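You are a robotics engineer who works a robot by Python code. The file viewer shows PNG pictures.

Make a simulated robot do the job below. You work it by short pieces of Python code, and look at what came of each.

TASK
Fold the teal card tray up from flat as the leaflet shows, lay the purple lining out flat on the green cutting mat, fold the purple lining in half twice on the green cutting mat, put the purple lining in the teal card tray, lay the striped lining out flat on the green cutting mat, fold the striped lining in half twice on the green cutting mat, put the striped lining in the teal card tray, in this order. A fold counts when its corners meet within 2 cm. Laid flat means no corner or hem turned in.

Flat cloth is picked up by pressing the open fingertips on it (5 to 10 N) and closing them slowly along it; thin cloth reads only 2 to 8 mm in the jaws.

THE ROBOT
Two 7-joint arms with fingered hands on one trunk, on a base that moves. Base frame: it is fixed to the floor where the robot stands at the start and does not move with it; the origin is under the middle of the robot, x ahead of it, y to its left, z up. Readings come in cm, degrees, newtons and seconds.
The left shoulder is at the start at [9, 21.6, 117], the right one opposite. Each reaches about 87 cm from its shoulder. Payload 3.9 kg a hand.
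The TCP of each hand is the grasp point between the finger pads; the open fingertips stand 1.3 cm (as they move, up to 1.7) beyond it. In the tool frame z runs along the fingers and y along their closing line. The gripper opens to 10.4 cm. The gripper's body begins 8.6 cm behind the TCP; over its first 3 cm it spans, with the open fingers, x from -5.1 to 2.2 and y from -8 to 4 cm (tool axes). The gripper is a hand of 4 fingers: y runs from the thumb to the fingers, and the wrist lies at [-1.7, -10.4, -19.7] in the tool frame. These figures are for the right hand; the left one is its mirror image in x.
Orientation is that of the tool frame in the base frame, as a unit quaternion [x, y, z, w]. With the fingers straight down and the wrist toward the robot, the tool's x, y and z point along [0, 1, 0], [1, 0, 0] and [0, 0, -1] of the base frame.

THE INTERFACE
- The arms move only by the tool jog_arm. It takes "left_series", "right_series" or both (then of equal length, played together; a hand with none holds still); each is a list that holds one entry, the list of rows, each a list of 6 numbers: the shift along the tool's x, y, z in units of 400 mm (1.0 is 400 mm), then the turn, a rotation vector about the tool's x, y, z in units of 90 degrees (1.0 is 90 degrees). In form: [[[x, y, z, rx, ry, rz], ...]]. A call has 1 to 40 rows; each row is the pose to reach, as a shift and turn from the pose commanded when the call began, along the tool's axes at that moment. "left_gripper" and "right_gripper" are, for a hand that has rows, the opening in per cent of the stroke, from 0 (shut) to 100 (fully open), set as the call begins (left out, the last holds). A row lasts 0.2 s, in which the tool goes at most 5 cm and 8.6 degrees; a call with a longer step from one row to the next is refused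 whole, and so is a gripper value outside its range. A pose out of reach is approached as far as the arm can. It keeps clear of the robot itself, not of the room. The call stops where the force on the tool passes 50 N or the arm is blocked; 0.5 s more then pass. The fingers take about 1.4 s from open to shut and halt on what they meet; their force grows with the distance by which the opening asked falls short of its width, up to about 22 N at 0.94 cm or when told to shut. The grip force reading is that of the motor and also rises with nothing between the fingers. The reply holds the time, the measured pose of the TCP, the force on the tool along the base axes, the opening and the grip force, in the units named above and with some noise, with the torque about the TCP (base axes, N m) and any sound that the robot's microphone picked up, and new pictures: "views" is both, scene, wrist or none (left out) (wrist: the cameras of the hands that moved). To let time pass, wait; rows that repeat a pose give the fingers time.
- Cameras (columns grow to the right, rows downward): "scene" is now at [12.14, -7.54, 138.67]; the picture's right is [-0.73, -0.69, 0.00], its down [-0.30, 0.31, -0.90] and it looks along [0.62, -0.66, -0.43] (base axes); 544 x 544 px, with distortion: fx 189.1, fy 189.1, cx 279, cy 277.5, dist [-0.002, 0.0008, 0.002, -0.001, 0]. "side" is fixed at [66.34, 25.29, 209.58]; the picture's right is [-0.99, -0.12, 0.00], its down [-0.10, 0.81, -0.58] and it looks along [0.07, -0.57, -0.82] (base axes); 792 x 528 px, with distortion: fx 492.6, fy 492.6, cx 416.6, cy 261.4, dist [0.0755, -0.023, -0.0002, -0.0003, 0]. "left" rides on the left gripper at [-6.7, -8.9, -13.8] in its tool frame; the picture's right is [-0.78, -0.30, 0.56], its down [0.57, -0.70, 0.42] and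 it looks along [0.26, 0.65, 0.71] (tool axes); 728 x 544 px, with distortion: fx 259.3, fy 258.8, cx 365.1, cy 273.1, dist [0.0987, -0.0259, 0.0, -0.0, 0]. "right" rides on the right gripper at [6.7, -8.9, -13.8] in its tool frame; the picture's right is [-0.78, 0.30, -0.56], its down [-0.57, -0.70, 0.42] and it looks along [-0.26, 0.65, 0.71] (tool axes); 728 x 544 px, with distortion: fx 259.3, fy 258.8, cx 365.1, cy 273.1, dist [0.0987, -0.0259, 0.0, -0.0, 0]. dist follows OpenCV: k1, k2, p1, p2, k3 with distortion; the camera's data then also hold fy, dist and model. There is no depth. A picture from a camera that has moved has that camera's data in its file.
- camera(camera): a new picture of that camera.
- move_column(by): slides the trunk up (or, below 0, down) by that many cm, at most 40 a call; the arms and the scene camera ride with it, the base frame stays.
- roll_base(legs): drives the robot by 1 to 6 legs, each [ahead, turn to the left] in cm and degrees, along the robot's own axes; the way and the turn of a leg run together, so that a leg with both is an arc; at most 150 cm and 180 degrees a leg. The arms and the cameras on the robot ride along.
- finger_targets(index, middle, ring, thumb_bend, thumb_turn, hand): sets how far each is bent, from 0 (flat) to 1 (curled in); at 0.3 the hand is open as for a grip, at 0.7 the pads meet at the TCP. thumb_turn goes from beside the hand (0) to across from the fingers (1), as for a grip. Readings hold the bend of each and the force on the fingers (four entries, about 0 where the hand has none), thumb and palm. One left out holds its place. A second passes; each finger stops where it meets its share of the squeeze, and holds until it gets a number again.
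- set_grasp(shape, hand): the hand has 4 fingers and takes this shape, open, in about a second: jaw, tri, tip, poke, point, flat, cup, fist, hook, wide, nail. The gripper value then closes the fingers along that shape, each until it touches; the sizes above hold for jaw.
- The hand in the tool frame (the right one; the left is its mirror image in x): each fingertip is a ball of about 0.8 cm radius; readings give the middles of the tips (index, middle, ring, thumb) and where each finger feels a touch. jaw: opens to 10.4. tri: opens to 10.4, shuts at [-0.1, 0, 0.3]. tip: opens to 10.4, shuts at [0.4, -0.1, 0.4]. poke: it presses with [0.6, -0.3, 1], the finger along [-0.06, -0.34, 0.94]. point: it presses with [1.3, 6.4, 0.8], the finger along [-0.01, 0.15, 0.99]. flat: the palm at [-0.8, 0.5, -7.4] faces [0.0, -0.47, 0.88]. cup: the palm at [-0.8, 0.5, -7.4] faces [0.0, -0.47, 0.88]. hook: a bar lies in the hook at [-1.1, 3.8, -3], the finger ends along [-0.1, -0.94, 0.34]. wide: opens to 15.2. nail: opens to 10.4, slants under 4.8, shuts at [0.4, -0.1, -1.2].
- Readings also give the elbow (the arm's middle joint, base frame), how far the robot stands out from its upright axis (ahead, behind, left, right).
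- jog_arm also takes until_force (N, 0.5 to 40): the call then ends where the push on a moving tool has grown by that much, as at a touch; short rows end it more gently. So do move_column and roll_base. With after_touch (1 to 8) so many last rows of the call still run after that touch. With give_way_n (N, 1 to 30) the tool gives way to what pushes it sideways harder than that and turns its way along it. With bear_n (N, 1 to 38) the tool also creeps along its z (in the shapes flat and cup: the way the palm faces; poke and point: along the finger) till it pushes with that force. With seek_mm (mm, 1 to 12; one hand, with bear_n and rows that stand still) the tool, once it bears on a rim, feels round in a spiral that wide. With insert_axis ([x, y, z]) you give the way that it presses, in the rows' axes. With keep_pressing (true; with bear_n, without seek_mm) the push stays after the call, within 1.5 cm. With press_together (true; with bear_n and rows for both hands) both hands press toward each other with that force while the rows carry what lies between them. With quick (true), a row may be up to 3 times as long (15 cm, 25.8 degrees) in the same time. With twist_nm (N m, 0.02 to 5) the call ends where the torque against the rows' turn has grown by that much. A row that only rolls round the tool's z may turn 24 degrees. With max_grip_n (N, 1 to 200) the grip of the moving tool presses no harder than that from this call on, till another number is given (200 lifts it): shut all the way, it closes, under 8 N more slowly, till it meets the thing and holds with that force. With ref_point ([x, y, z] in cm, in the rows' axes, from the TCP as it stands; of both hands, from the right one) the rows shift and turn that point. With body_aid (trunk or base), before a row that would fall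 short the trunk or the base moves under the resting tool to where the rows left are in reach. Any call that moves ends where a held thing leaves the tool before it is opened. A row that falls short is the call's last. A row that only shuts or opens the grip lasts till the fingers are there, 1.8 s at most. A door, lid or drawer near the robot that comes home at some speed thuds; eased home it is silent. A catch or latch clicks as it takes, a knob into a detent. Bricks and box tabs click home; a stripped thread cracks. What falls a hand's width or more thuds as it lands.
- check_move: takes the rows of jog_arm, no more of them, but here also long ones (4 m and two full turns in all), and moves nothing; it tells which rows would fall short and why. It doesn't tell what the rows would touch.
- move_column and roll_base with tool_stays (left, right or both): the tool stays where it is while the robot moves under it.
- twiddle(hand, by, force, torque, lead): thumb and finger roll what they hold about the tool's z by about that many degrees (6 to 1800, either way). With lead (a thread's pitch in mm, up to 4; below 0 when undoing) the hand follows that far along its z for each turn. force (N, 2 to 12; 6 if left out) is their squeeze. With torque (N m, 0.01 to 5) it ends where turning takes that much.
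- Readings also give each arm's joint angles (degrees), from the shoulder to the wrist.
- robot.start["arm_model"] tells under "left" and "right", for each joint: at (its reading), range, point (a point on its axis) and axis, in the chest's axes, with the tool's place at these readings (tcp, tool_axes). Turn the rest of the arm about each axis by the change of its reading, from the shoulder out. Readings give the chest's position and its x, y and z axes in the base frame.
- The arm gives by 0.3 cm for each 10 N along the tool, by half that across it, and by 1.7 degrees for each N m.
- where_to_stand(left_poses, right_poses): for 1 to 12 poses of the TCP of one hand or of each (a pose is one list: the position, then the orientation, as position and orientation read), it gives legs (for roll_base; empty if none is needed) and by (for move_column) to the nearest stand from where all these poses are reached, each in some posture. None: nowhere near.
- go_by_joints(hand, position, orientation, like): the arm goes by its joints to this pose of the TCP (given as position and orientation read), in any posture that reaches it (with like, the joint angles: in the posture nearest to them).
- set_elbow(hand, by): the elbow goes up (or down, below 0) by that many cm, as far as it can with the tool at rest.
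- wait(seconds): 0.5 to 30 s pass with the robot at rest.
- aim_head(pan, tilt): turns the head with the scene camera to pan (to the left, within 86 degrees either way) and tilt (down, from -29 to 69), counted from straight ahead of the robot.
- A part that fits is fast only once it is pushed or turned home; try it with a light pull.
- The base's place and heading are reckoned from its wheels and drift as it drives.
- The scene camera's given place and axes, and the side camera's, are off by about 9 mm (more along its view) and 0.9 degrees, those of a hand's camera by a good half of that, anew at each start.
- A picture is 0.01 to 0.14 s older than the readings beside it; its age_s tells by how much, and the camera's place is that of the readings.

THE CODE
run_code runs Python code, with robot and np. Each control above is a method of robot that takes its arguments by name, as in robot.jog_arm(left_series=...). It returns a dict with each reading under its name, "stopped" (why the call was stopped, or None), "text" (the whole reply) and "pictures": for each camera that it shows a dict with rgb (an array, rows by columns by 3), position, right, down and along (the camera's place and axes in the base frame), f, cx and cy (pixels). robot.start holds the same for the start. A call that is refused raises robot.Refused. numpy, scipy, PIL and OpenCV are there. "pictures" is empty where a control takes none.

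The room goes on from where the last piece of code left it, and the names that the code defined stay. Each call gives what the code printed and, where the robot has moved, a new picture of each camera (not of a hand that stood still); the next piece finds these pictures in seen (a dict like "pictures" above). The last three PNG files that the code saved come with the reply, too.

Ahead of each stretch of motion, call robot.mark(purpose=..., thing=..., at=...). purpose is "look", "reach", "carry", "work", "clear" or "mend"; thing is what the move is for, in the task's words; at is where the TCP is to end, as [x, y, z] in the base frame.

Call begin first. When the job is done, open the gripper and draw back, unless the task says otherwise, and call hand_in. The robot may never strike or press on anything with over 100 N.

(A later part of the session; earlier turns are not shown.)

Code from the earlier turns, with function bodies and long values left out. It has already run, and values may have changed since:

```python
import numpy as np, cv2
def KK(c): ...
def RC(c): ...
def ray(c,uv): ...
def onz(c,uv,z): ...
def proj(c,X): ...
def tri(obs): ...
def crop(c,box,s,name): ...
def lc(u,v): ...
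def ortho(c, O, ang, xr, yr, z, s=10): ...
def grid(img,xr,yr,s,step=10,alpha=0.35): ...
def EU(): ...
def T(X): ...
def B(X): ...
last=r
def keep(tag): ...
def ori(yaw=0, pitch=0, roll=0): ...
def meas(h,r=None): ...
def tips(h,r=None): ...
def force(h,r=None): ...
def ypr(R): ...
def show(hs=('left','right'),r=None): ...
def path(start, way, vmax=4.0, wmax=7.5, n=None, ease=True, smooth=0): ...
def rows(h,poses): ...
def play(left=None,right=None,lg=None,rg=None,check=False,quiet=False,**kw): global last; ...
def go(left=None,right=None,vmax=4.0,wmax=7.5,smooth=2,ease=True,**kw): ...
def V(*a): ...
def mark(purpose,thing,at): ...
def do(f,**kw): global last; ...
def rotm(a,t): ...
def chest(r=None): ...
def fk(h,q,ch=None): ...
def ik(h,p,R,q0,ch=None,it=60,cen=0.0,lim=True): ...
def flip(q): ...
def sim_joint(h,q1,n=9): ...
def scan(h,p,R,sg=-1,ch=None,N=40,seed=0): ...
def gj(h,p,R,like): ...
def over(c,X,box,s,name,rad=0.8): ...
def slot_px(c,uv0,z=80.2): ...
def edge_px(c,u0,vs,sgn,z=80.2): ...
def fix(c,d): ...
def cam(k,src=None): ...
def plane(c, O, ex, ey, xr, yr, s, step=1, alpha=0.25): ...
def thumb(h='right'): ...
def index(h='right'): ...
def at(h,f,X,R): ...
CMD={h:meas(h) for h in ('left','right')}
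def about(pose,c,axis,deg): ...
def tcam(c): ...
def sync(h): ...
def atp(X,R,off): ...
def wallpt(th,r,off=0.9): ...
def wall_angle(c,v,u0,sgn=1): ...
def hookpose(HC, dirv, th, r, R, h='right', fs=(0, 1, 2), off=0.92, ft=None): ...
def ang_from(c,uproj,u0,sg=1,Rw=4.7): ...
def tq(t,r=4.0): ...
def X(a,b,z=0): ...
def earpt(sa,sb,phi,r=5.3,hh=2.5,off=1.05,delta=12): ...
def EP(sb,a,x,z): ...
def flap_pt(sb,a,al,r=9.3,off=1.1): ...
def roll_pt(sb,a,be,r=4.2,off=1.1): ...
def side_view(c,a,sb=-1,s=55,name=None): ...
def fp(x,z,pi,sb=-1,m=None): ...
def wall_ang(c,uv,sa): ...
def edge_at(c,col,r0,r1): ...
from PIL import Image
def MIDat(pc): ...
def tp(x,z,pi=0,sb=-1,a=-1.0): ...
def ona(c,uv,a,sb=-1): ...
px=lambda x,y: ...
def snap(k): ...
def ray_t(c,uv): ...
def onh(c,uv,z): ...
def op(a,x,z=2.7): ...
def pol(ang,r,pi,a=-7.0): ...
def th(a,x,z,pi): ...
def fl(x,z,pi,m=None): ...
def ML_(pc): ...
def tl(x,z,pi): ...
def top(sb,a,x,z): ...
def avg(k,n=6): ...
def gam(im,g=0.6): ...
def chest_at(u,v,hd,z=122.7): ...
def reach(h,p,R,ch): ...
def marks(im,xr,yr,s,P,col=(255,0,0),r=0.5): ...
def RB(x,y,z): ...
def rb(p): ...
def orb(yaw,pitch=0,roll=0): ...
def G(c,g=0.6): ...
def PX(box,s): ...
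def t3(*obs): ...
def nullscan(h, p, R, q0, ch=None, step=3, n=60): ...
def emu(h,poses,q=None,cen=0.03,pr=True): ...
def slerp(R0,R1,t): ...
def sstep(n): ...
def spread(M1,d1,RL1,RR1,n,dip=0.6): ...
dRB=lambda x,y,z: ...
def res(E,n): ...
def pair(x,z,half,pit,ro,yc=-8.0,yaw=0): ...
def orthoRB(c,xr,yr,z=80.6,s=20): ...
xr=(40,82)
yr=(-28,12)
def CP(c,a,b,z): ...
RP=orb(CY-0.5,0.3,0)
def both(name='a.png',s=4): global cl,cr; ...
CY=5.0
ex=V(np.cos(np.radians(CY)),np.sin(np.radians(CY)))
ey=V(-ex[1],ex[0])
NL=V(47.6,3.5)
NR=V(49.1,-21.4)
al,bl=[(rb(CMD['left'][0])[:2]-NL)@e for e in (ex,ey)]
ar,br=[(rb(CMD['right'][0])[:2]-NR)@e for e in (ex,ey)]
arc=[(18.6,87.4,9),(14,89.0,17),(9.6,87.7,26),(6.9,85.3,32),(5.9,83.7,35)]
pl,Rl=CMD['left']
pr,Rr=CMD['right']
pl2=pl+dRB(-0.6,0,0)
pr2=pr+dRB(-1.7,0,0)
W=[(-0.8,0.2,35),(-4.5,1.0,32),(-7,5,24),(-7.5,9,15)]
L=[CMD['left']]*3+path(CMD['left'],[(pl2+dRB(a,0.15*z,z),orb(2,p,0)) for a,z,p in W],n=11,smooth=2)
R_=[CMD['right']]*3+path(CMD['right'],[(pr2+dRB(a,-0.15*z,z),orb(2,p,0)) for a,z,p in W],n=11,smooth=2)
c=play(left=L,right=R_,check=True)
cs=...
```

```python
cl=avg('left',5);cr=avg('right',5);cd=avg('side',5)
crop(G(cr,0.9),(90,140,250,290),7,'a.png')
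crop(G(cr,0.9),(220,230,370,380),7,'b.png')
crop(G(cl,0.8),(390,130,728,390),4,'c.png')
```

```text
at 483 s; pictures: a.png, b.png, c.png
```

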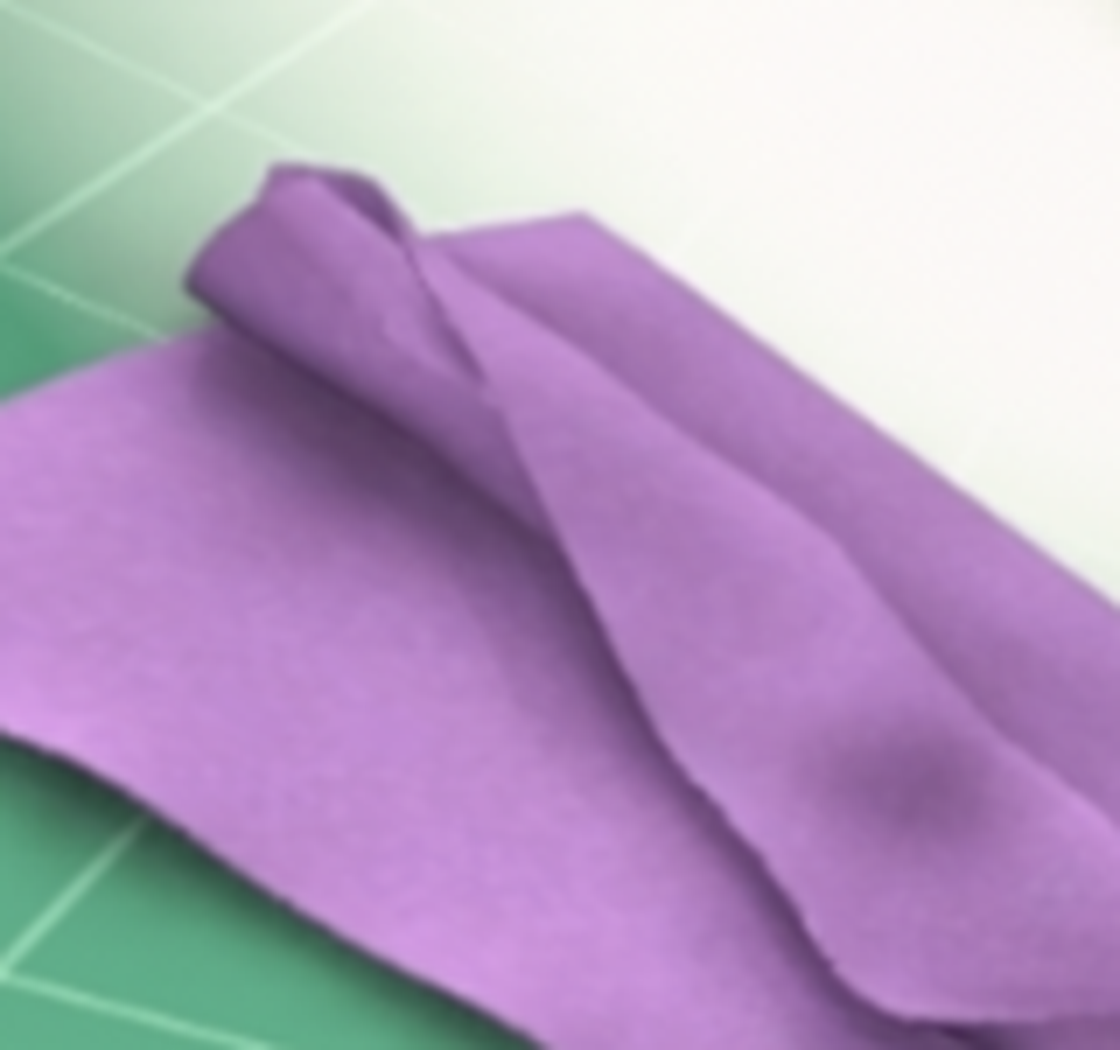

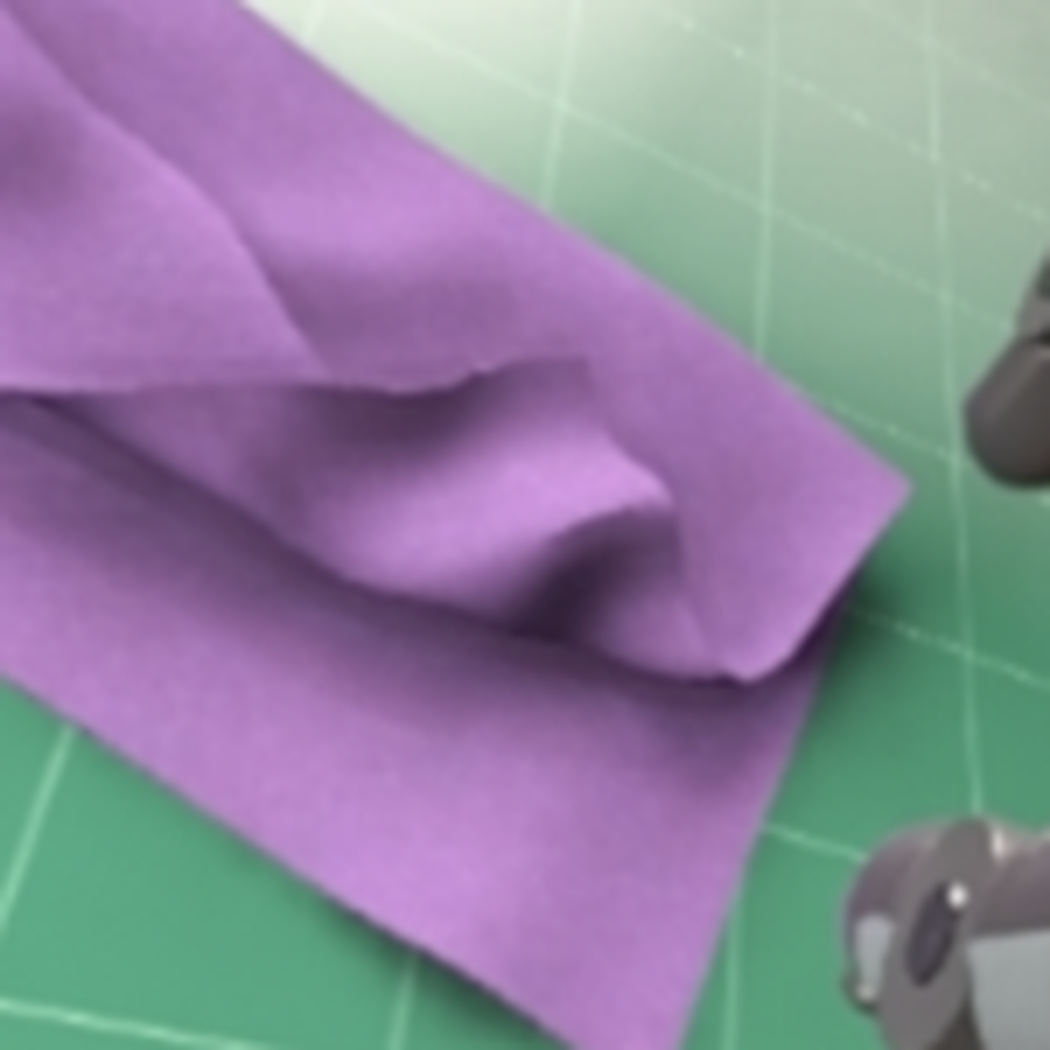

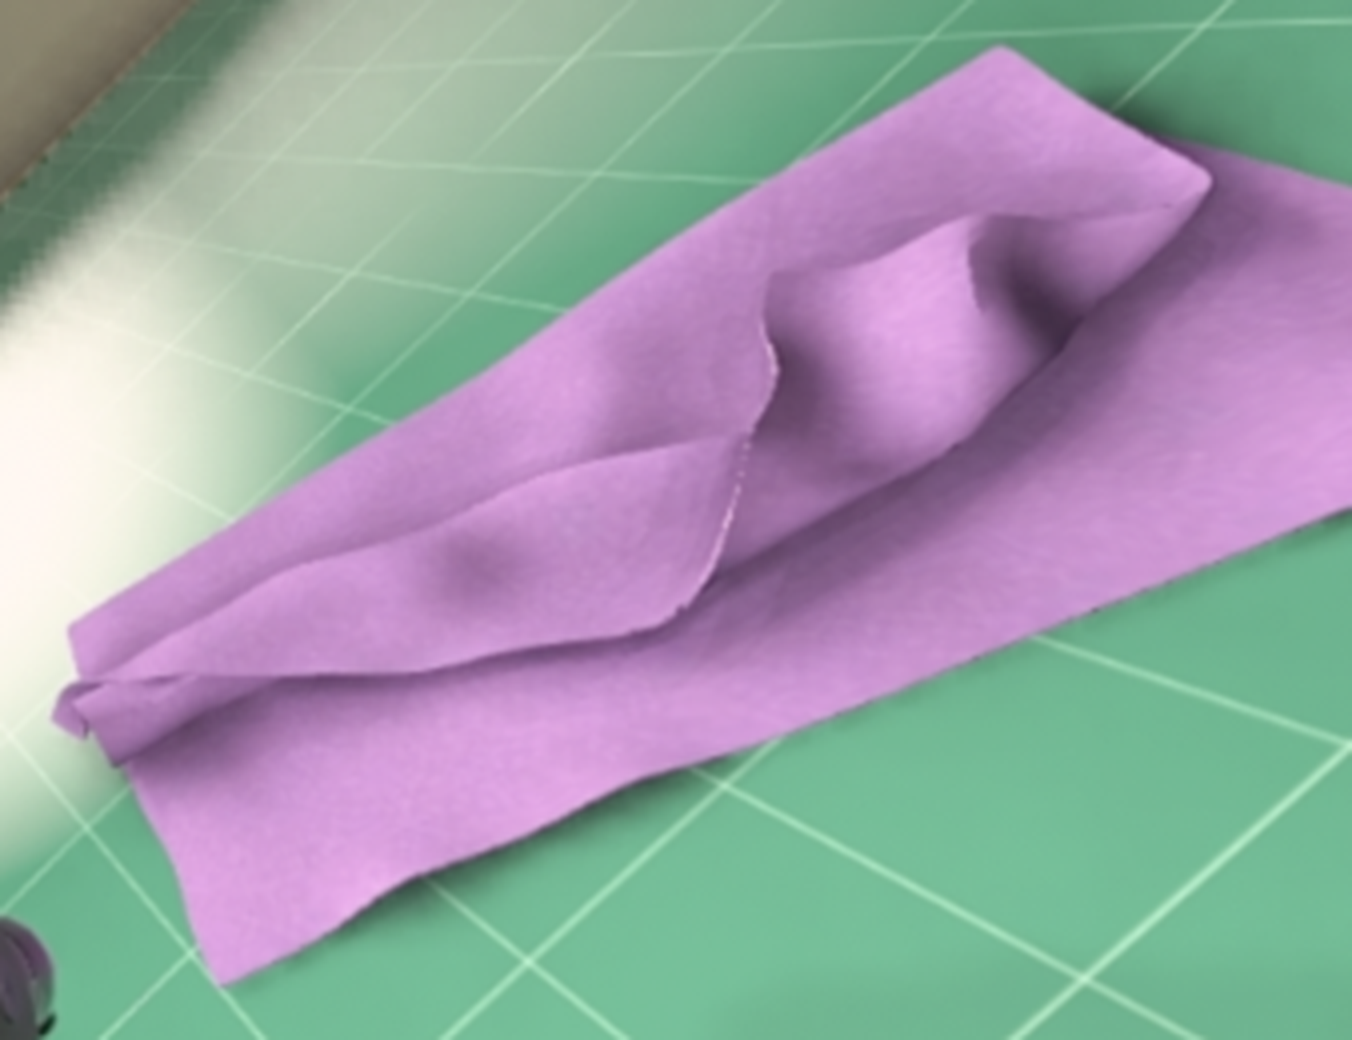

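```python
pa=PX((90,140,250,290),7);pb=PX((220,230,370,380),7);pc=PX((390,130,728,390),4)
for nm,a,b in (('Rtip',pb(588,358),pc(770,272)),('Rbump',pb(665,497),pc(975,216)),('Rside',pb(745,682),pc(1212,180)),('Rfold',pb(911,488),pc(1002,45)),('mid',pa(890,1015),pc(665,622)),('Lfold',pa(583,212),pc(68,628)),('Lnear',pa(186,285),pc(118,767)),('Ltop',pa(275,165),pc(55,712)),('Ltop2',pa(300,178),pc(76,700)),('Ltop3',pa(370,178),pc(78,682))):
    q,e=t3((cr,a),(cl,b));print(nm,rb(q),e)
crop(G(cl,0.8),(395,270,455,340),16,'a.png')
crop(cd,(470,185,570,250),12,'b.png')
```

```text
Rtip [ 56.71 -15.32  82.2 ] [0.02, 0.02]
Rbump [ 54.4  -17.49  82.84] [0.01, 0.01]
Rside [ 53.33 -20.37  81.59] [0.01, 0.01]
Rfold [ 59.04 -21.71  82.2 ] [0.0, 0.0]
mid [51.07 -8.82 80.45] [0.02, 0.02]
Lfold [61.25  3.51 80.5 ] [0.01, 0.01]
Lnear [54.31  3.38 81.29] [0.01, 0.01]
Ltop [56.75  4.41 81.79] [0.1, 0.1]
Ltop2 [55.69  3.34 82.81] [0.08, 0.08]
Ltop3 [56.41  3.12 82.77] [0.01, 0.01]
at 483 s; pictures: a.png, b.png
```

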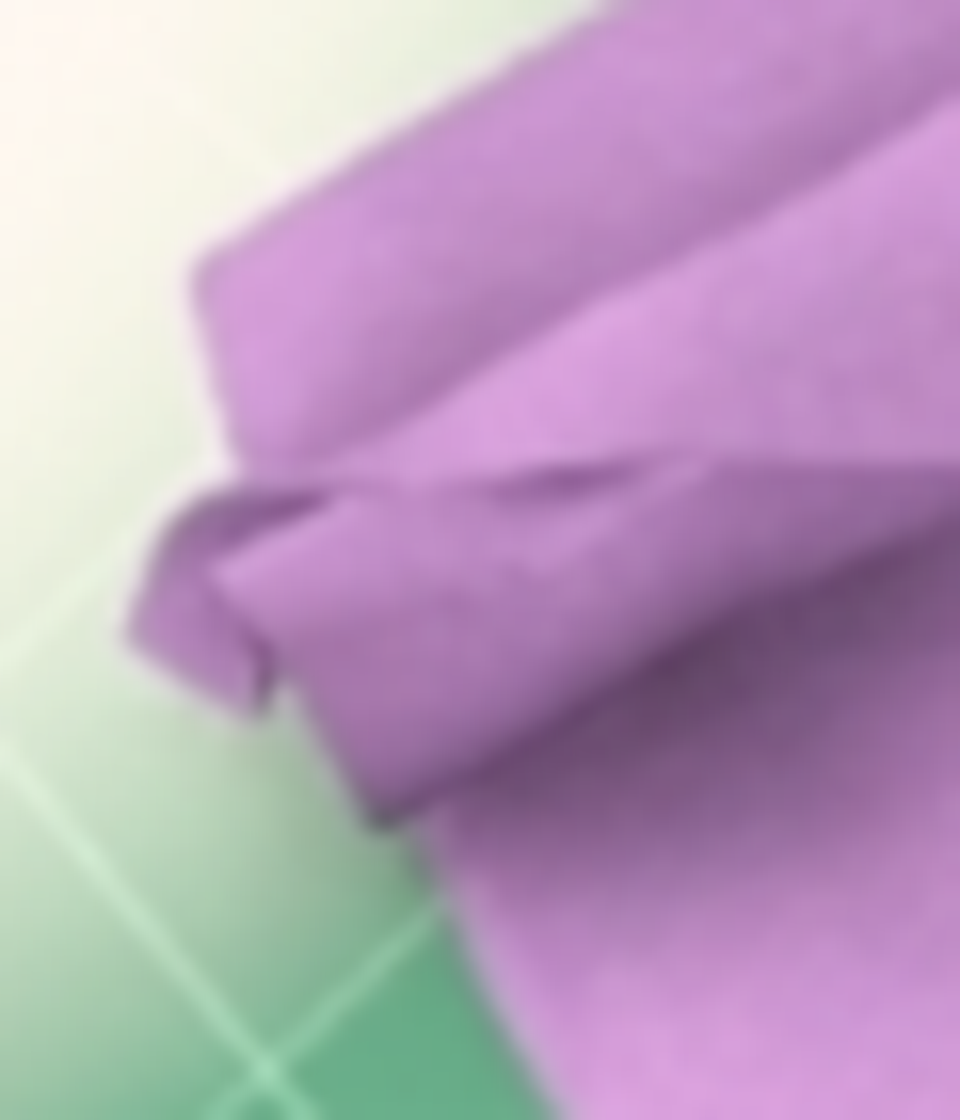

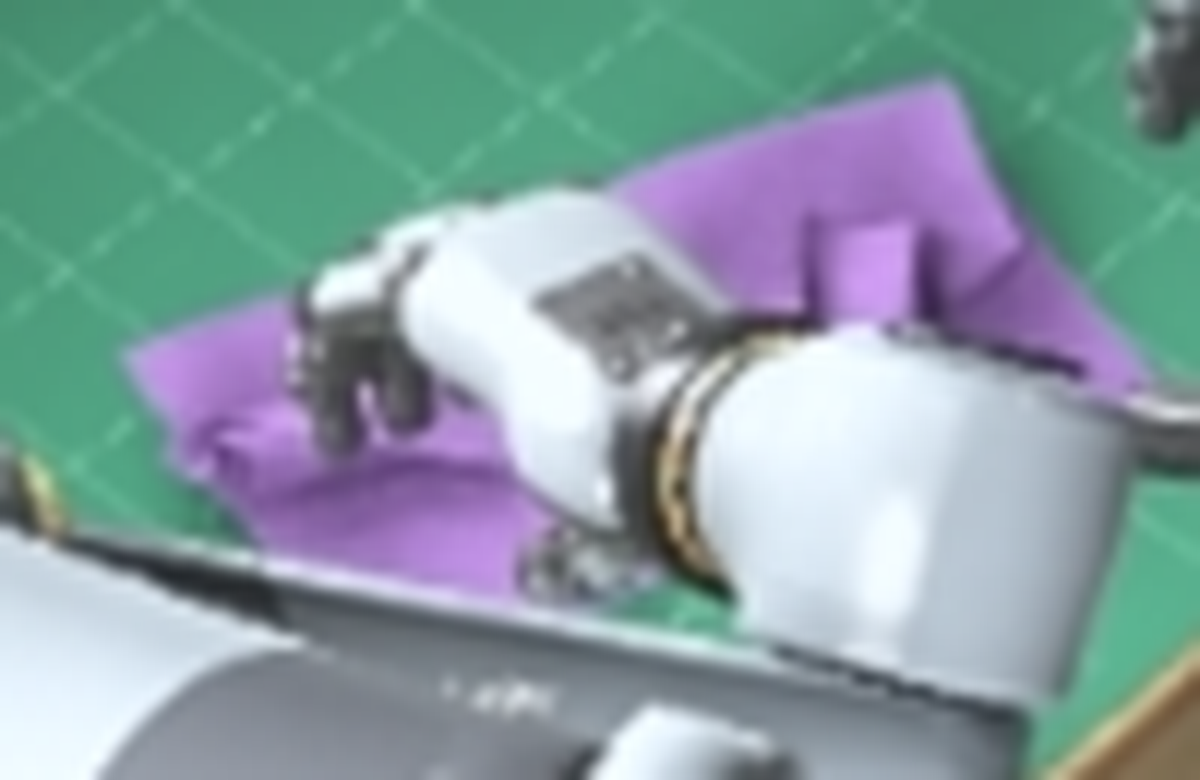

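```python
def sweep(cams,xr,yr,zs,s=10,win=1.2,sg=0.12):
    sc=[]
    for z in zs:
        I=[]
        for c in cams:
            o=orthoRB(c,xr,yr,z,s).astype(np.float32);g=np.log(o[...,0]+o[...,2]+20)
            g=cv2.GaussianBlur(g,(0,0),sg*s);I.append(g-cv2.GaussianBlur(g,(0,0),0.9*s))
        a,b=I;f=lambda x:cv2.GaussianBlur(x,(0,0),win*s/2)
        sc.append(f(a*b)/np.sqrt(f(a*a)*f(b*b)+1e-9))
    sc=np.array(sc);return zs[sc.argmax(0)],sc.max(0)
xr2=(45,64);yr2=(-25,7)
Z,Q=sweep([cl,cr],xr2,yr2,np.arange(80.1,83.6,0.1))
import colorsys
hm=cv2.applyColorMap(np.clip((Z-80.1)/3.2*255,0,255).astype(np.uint8),cv2.COLORMAP_JET)[...,::-1].copy();hm[Q<0.6]=0
s=40
o=orthoRB(cr,xr2,yr2,81.3,s)
Image.fromarray(np.vstack([grid(cv2.resize(hm,None,fx=4,fy=4,interpolation=cv2.INTER_NEAREST),xr2,yr2,s,2,0.2),grid(o,xr2,yr2,s,2,0.2)])).save('a.png')
for x in range(62,48,-1): print(x,' '.join('%4.1f'%(Z[int((xr2[1]-x)*10),int((yr2[1]-y)*10)]-80) if Q[int((xr2[1]-x)*10),int((yr2[1]-y)*10)]>0.6 else '   .' for y in range(4,-23,-2)))
print('  ',' '.join('%4d'%y for y in range(4,-23,-2)))
```

```text
62  0.3  1.3  1.1    .    .    .    .    .  0.5  0.6  1.0  0.4  0.1  0.6
61  0.4  2.3  2.0    .    .    .    .    .  1.0  0.1  1.3  0.2  0.4  1.2
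60  0.7  0.1  0.1  0.1    .    .    .    .  0.2  0.6  1.3  0.9  1.5  1.7
59  1.4  0.5  0.3  0.3  0.4  0.1    .  0.1  0.4  1.3  1.8  1.7  2.1  1.9
58  1.7  1.1  0.8  0.9  1.1  0.7  0.1  0.4  0.7  2.2  2.6  2.6  1.6  1.7
57  1.7  1.5  1.4  1.2  1.6  1.4  0.6  1.0  0.8  3.0  3.4  3.5  1.4  1.3
56  0.1  0.1  1.9  1.5  1.9  1.7  1.1  1.2  1.2  2.1  1.9  2.2  1.3  1.1
55  0.7  0.7  0.8  1.6  1.9  1.2  1.2  1.5  1.6  2.2  2.1  2.3  1.3    .
54  0.1  0.8  1.4  1.5  1.1  1.0  1.0  1.7  2.0  2.1  2.2  2.2  1.6    .
53  0.2  0.2  2.2  1.4  0.8  1.1  0.8  2.1  2.0  1.7  1.8  1.6    .    .
52  0.2  0.2  0.1  0.1  0.8  1.0  1.0  1.9  1.8  1.4  1.2  0.7    .    .
51  0.1  0.1  0.1  0.1  0.1  0.8  1.0  1.7  1.5  1.3  1.2  0.6    .    .
50  0.1  0.1  0.1  0.1  0.1  0.1  0.1  1.6  1.7  0.1  0.1  1.5    .    .
49    .  0.1  0.1  0.1  0.1  0.1  0.1  0.1  0.1  0.1  0.1    .    .    .
      4    2    0   -2   -4   -6   -8  -10  -12  -14  -16  -18  -20  -22
at 483 s; pictures: a.png
```

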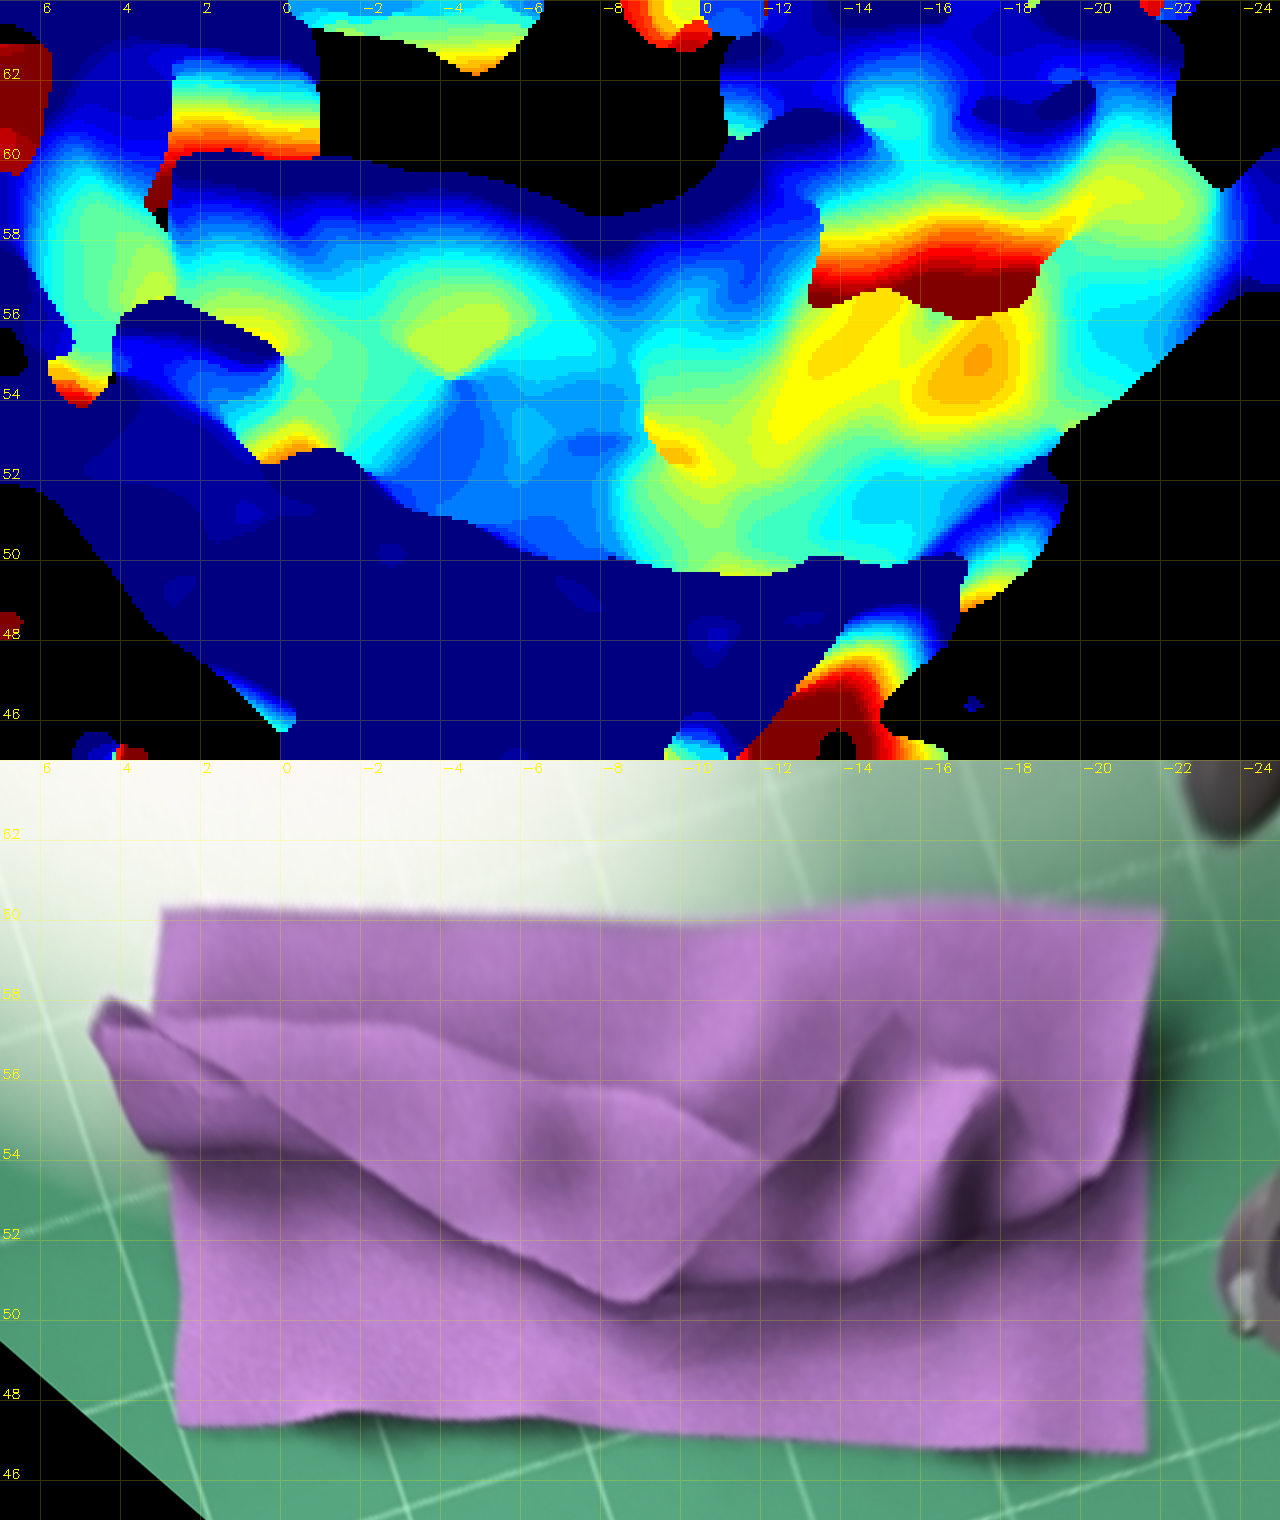

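```python
print(last['left_fingertips'],last['right_fingertips'])
THL=V(*last['left_fingertips'][3]);IXR=V(*last['right_fingertips'][0])
RH=orb(88,0,0);RD=orb(0,15,-8)
ph=atp(RB(59.2,-5.6,82.6),RH,IXR)[0];pd=atp(RB(56.2,-0.7,84.0),RD,THL)[0]
print(rb(ph),rb(pd))
n=15
R_=path(CMD['right'],[(RB(55,-13,90),orb(55,5,0)),(ph+V(0,0,2.5),orb(84,0,0)),(ph,RH)],n=n,smooth=2)
L=path(CMD['left'],[(pd+dRB(-3,1,4),orb(0,15,-6)),(pd,RD)],n=n,smooth=2)
emu('left',L);emu('right',R_)
c=play(left=L,right=R_,check=True)
```

```text
[[-0.82, 2.56, 0.38], [1.08, 2.6, 0.41], [3.16, 2.65, 0.05], [-0.05, -2.74, 0.34]] [[0.94, 2.58, 0.43], [-1.11, 2.63, 0.41], [-3.23, 2.62, 0.02], [0.01, -2.74, 0.28]]
[60.05 -8.21 83.03] [58.76 -0.6  85.03]
left end [ 51.  39. -85. 100.  -1. -61. 105.] maxstep 3 err 0.0 elb [ 80.  11. 110.]
right end [  90.   35. -139.   68.   19.   38.   62.] maxstep 12 err 0.0 elb [ 66. -52. 125.]
every row is in reach
left fingertips at the last pose, as now bent (base frame): [[54.1, -88.4, 85.2], [55.8, -87.4, 85.0], [57.6, -86.3, 85.0], [52.1, -83.6, 83.8]]
right fingertips at the last pose, as now bent (base frame): [[49.6, -88.7, 82.3], [50.6, -90.4, 82.3], [51.7, -92.2, 82.6], [45.5, -92.1, 82.4]]
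at 483 s; pictures: scene, side
```

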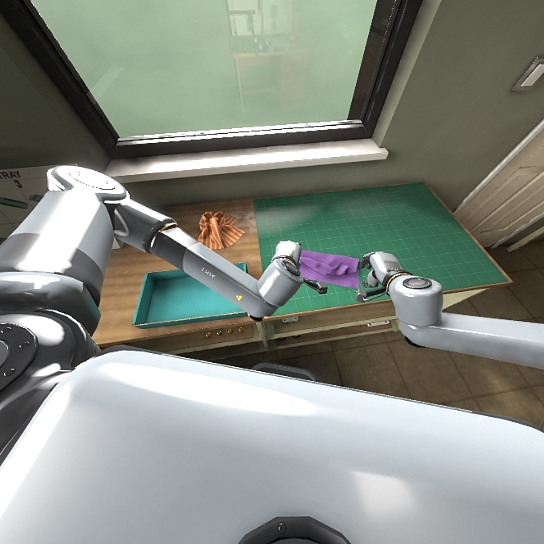

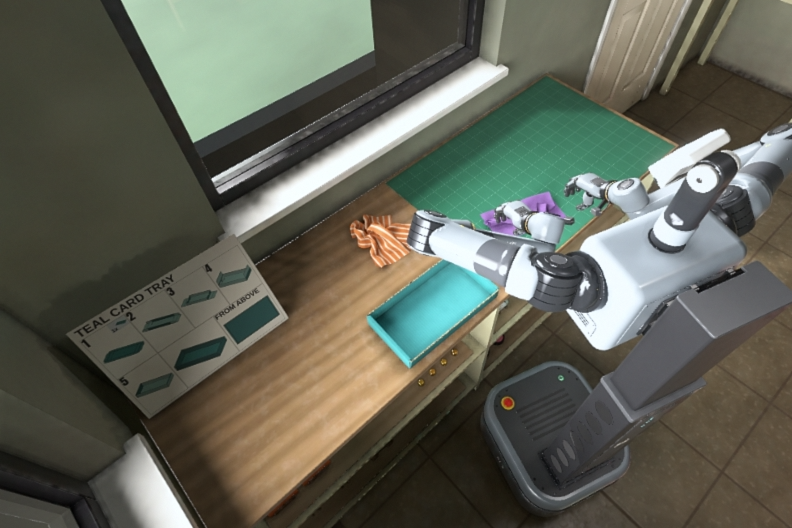

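```python
RH=orb(72,-1,0);RD=orb(0,15,-10)
ph=atp(RB(59.5,-6.3,82.4),RH,IXR)[0];pd=atp(RB(56.2,-0.7,83.8),RD,THL)[0]
n=14
R_=path(CMD['right'],[(RB(55,-13,90),orb(45,5,0)),(ph+V(0,0,2.5),orb(70,-1,0)),(ph,RH)],n=n,smooth=2)
L=path(CMD['left'],[(pd+dRB(-3,1,4),orb(0,15,-7)),(pd,RD)],n=n,smooth=2)
emu('right',R_)
c=play(left=L,right=R_,check=True)
if 'every row' in c['text']:
    mark('mend','purple lining',pd)
    play(left=L,right=R_)
    play(right=[CMD['right']]*5,bear_n=5,keep_pressing=True)
    print(rb(tips('left')),rb(tips('right')))
    cl=snap('left');crop(G(cl,0.8),(280,200,620,480),3.5,'a.png')
```

```text
right end [  96.   38. -144.   82.   40.   23.   56.] maxstep 15 err 0.27 elb [ 66. -52. 129.]
every row is in reach
left fingertips at the last pose, as now bent (base frame): [[54.1, -88.4, 85.1], [55.8, -87.4, 84.7], [57.6, -86.3, 84.7], [52.1, -83.6, 83.6]]
right fingertips at the last pose, as now bent (base frame): [[49.2, -89.3, 82.1], [49.7, -91.3, 82.1], [50.2, -93.3, 82.4], [44.2, -91.4, 82.3]]
t 485.8 stopped None ["left joints allow a turn about the tool's z of: [360.0, -130.0]", "right joints allow a turn about the tool's z of: [70.0, -60.0]", 'stops so far: 2, the hardest at 71 N']
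  left p [ 96.06 -31.15  84.47] ypr [-18.   14.9 -10.1] F [-0.4 -0.   0.4] open 3.55 grip 0.0 ff [0.1, 0.0, 0.0, 0.1, 0.1, 0.1] elb [ 84.   9. 116.] q [  68   41 -105  100    2  -57  124]
  right p [ 94.38 -39.27  82.47] ypr [53.4 -1.6 -0.2] F [ 0.1 -0.8  0.3] open 3.58 grip 0.1 ff [0.0, 0.0, 0.0, 0.0, 0.0, 0.1] elb [ 66. -53. 128.] q [  94   39 -141   81   32   21   62]
t 487.0 stopped None ["right joints allow a turn about the tool's z of: [70.0, -50.0]", 'stops so far: 2, the hardest at 71 N']
  right p [ 94.5  -39.33  81.75] ypr [53.4 -1.4 -0.2] F [-0.1  0.2  4. ] open 3.58 grip 0.0 ff [0.0, 0.0, 0.0, 0.1, 0.0, 0.1] elb [ 66. -53. 127.] q [  92   38 -140   80   32   21   61]
[[61.25 -1.49 84.93]
 [61.38  0.37 84.59]
 [61.42  2.49 84.59]
 [56.15 -0.74 83.47]] [[ 59.73  -6.16  81.25]
 [ 61.7   -6.75  81.28]
 [ 63.71  -7.42  81.68]
 [ 58.94 -11.49  81.54]]
at 487 s; pictures: scene, right, left, side, a.png
```

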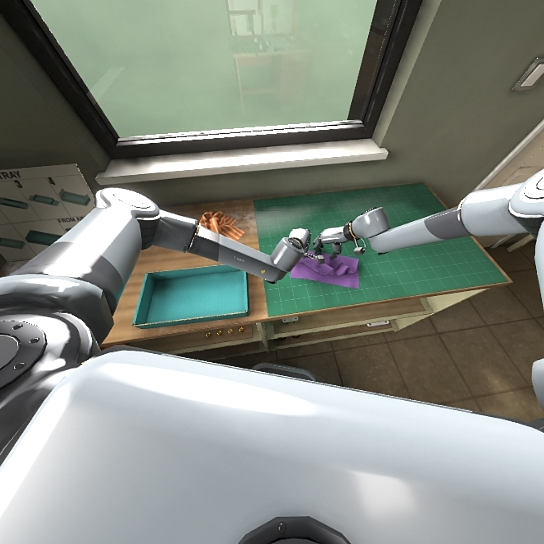

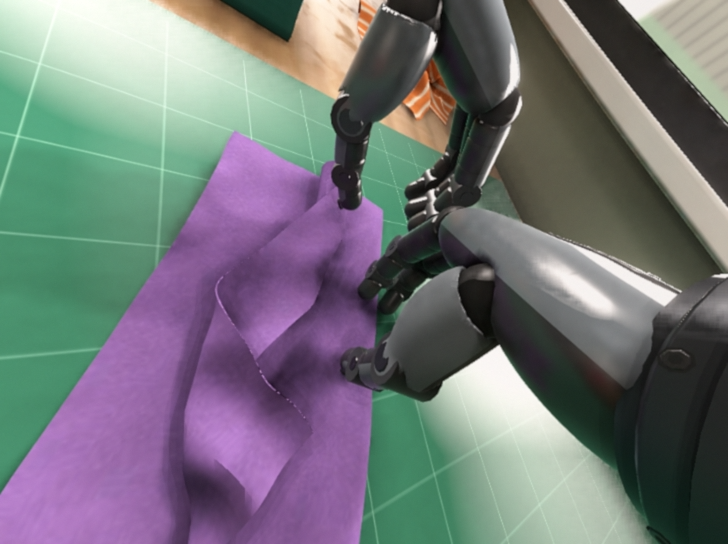

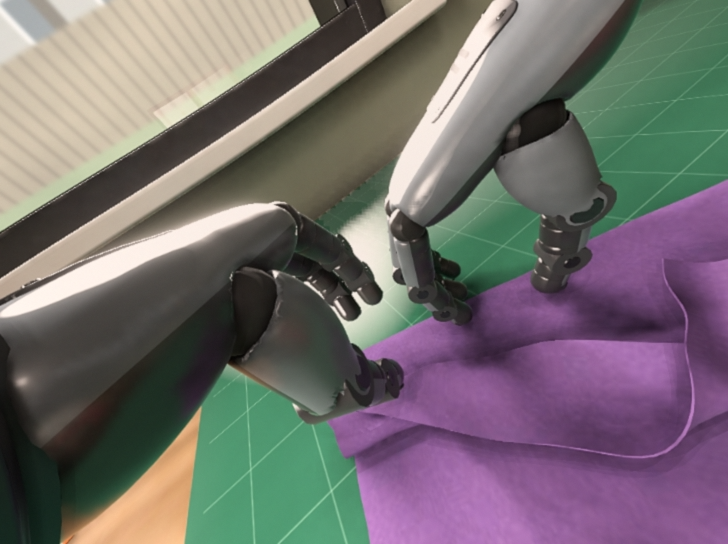

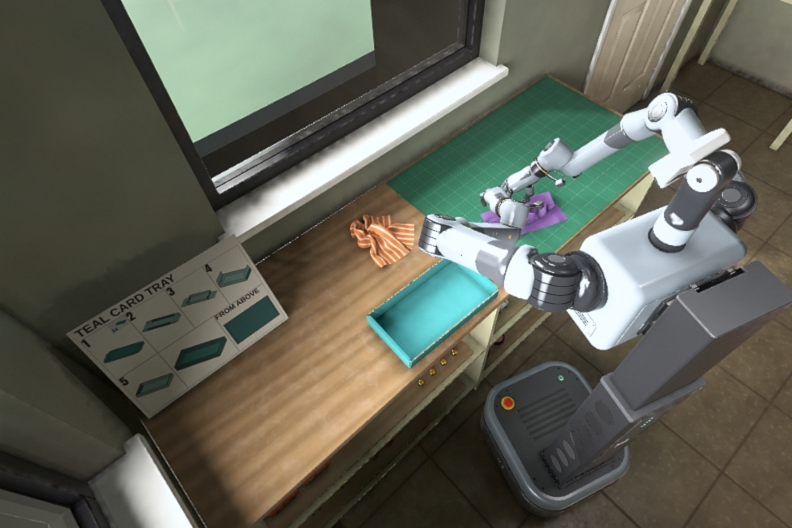

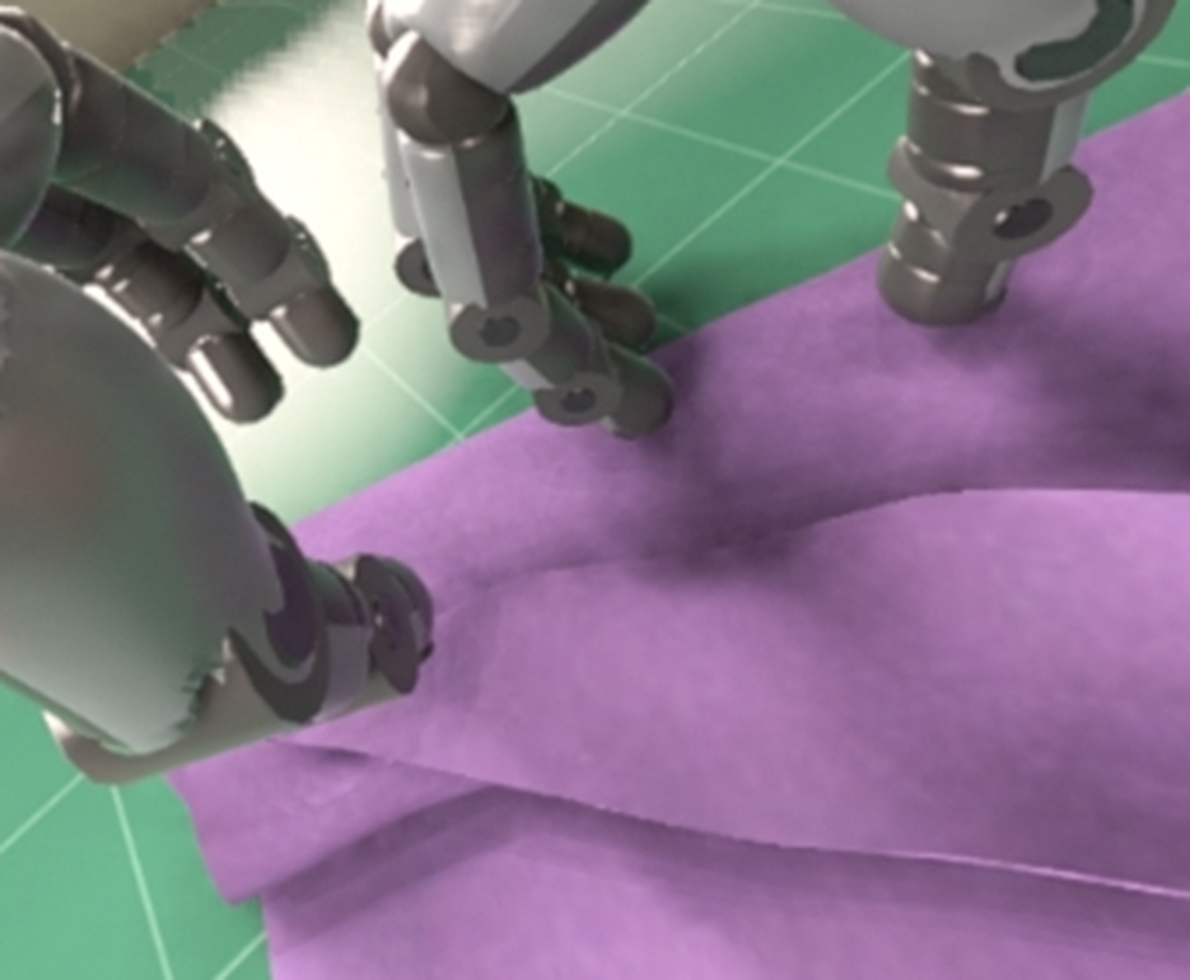

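```python
p0=CMD['left'][0]-V(0,0,1.6)
go(left=[(p0,RD)],vmax=0.6)
play(left=[CMD['left']]*3+path(CMD['left'],[(p0+dRB(-4.2,0.2,0),RD)],n=8),bear_n=2)
print(rb(tips('left')))
xr=(42,66);yr=(-26,10)
def tops(z=81.0,s=18,n=2,name='c.png',ks=('left','right','scene')):
    global cl,cr,cs
    C={k:avg(k,n) for k in ks};cl=C.get('left',cl);cr=C.get('right',cr);cs=C.get('scene',cs)
    Image.fromarray(np.hstack([grid(orthoRB(C[k],xr,yr,z,s),xr,yr,s,5,0.25) for k in ks])).save(name)
tops()
crop(G(cr,0.8),(150,110,410,370),4,'a.png')
```

```text
t 488.5 stopped None ["left joints allow a turn about the tool's z of: [360.0, -130.0]", 'stops so far: 2, the hardest at 71 N']
  left p [ 96.05 -31.09  82.96] ypr [-18.1  15.  -10.1] F [ 0.6 -0.4  0.4] open 3.57 grip 0.1 ff [0.0, 0.0, 0.0, 0.1, 0.0, 0.1] elb [ 83.   9. 115.] q [  66   40 -105   97    0  -56  125]
t 491.3 stopped None ["left joints allow a turn about the tool's z of: [360.0, -120.0]", 'stops so far: 2, the hardest at 71 N']
  left p [ 92.26 -29.87  82.38] ypr [-18.1  15.  -10.1] F [1.2 0.2 1.6] open 3.54 grip 0.1 ff [0.0, 0.0, 0.2, 0.0, 0.1, 0.0] elb [ 83.  10. 115.] q [  63   41 -105  103   -4  -61  126]
[[57.27 -1.48 82.82]
 [57.4   0.39 82.48]
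 [57.45  2.5  82.48]
 [52.29 -0.7  81.38]]
at 491 s; pictures: scene, left, side, c.png, a.png
```

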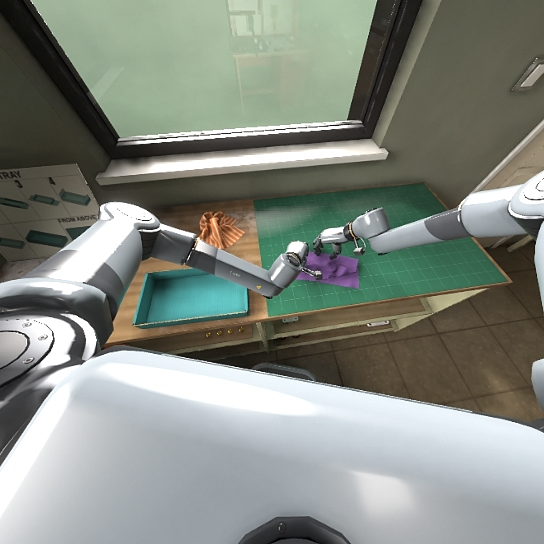

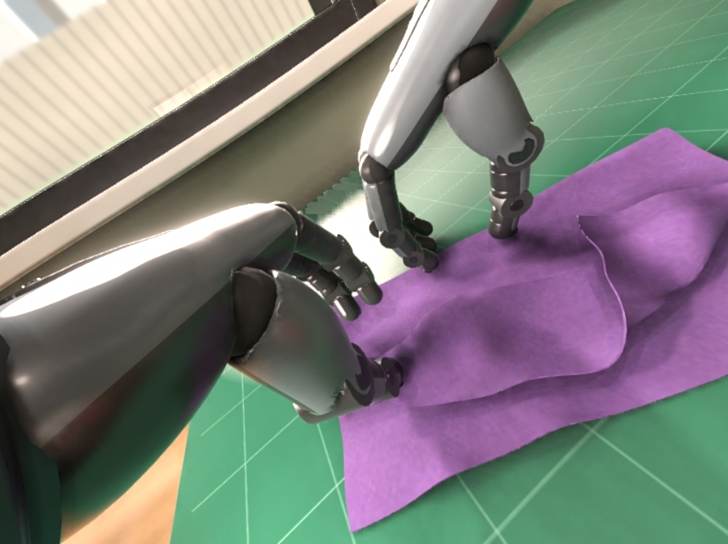

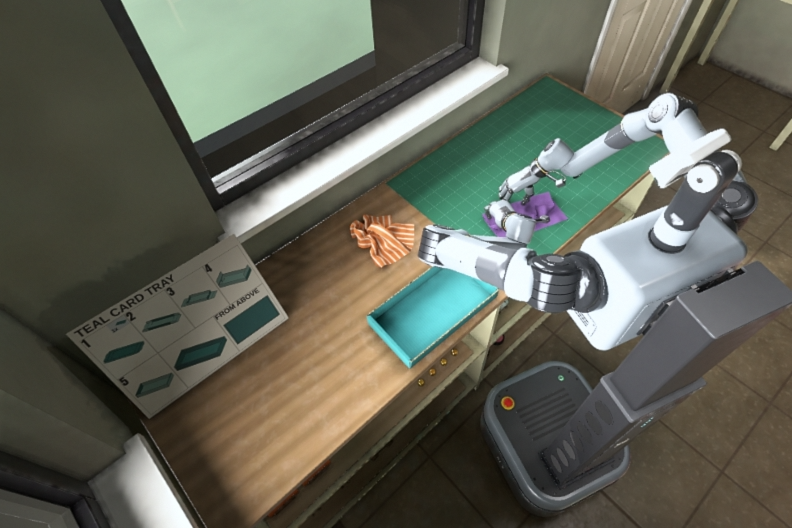

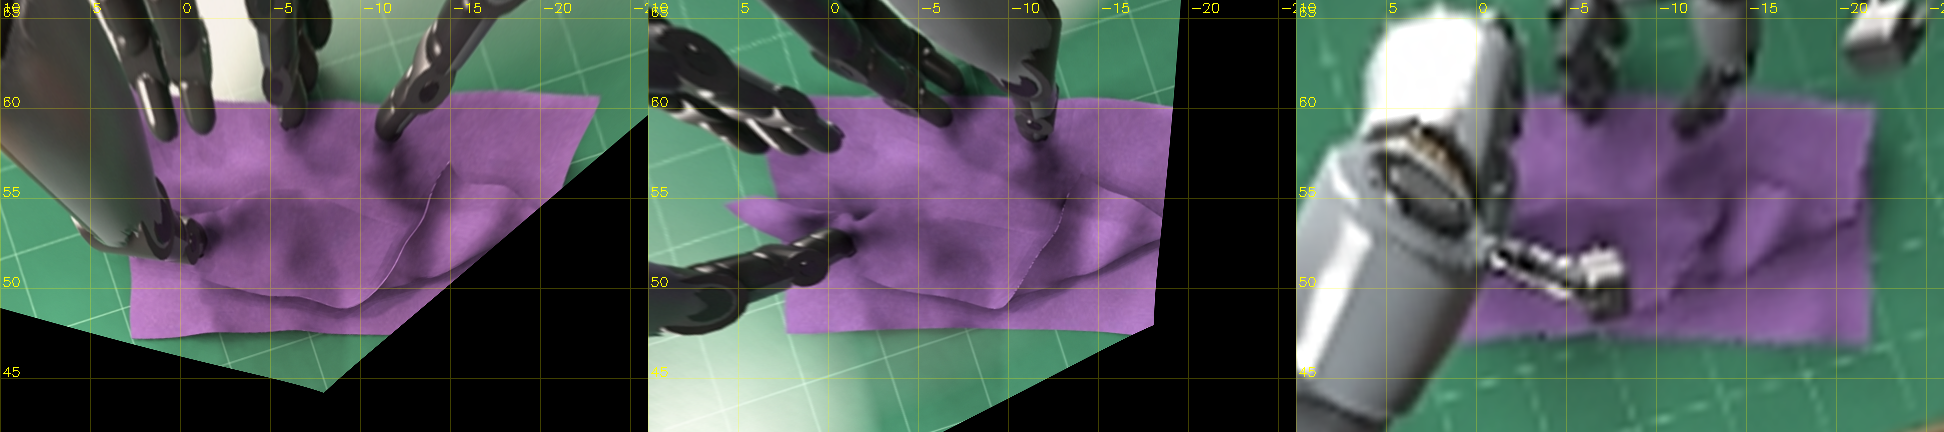

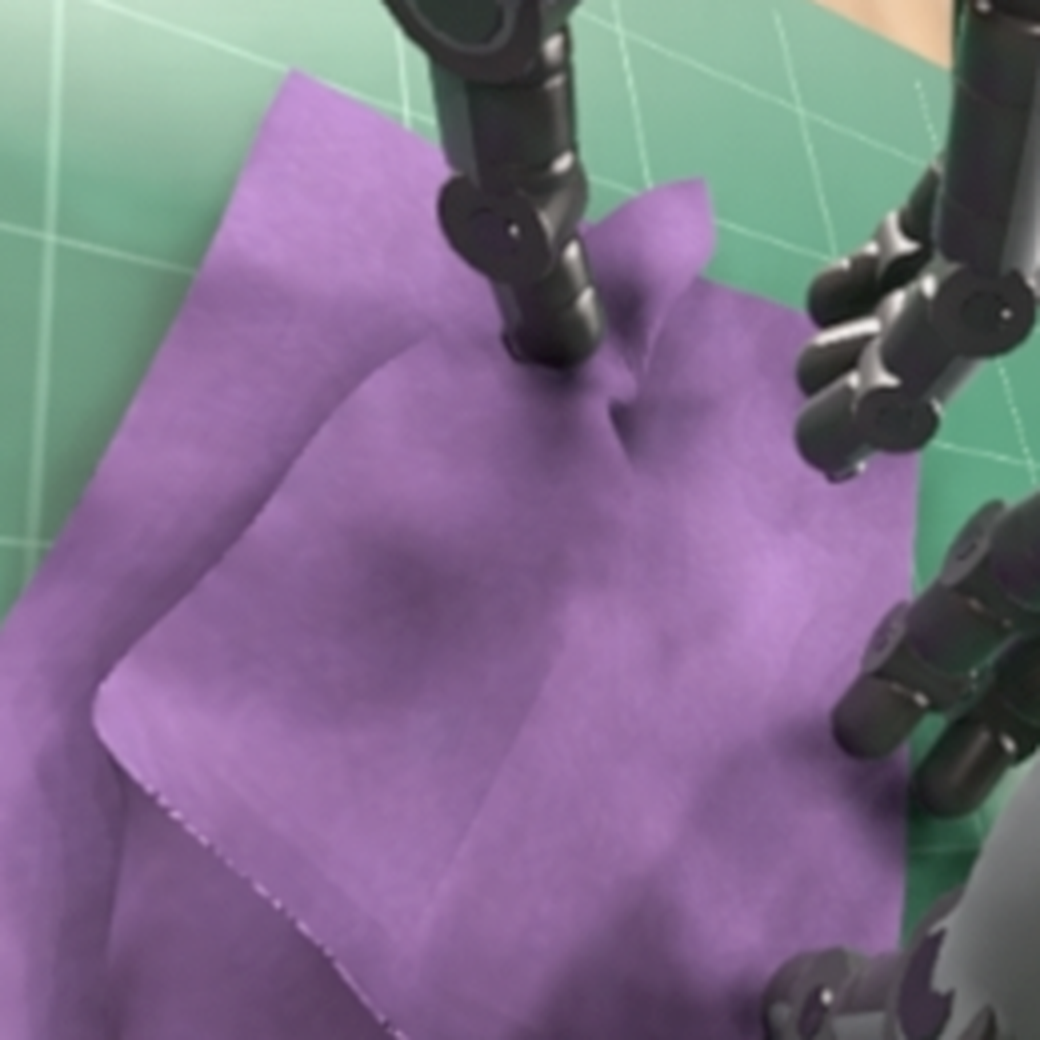

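```python
p0=CMD['left'][0]
play(left=path(CMD['left'],[(p0+dRB(-3.3,0.3,0),RD)],n=7),bear_n=2)
print(rb(tips('left')))
tops()
crop(G(cr,0.8),(150,110,410,370),4,'a.png')
```

```text
t 493.2 stopped None ["left joints allow a turn about the tool's z of: [360.0, -100.0]", 'stops so far: 2, the hardest at 71 N']
  left p [ 89.28 -28.78  82.27] ypr [-18.   15.2 -10.2] F [ 2.4 -1.5  6.8] open 3.57 grip 0.0 ff [0.0, 0.0, 0.0, 0.0, 0.0, 0.0] elb [ 82.  11. 113.] q [  61   42 -106  108   -7  -65  127]
[[54.1  -1.37 82.72]
 [54.23  0.5  82.38]
 [54.27  2.61 82.38]
 [49.32 -0.55 81.36]]
at 493 s; pictures: scene, left, side, c.png, a.png
```

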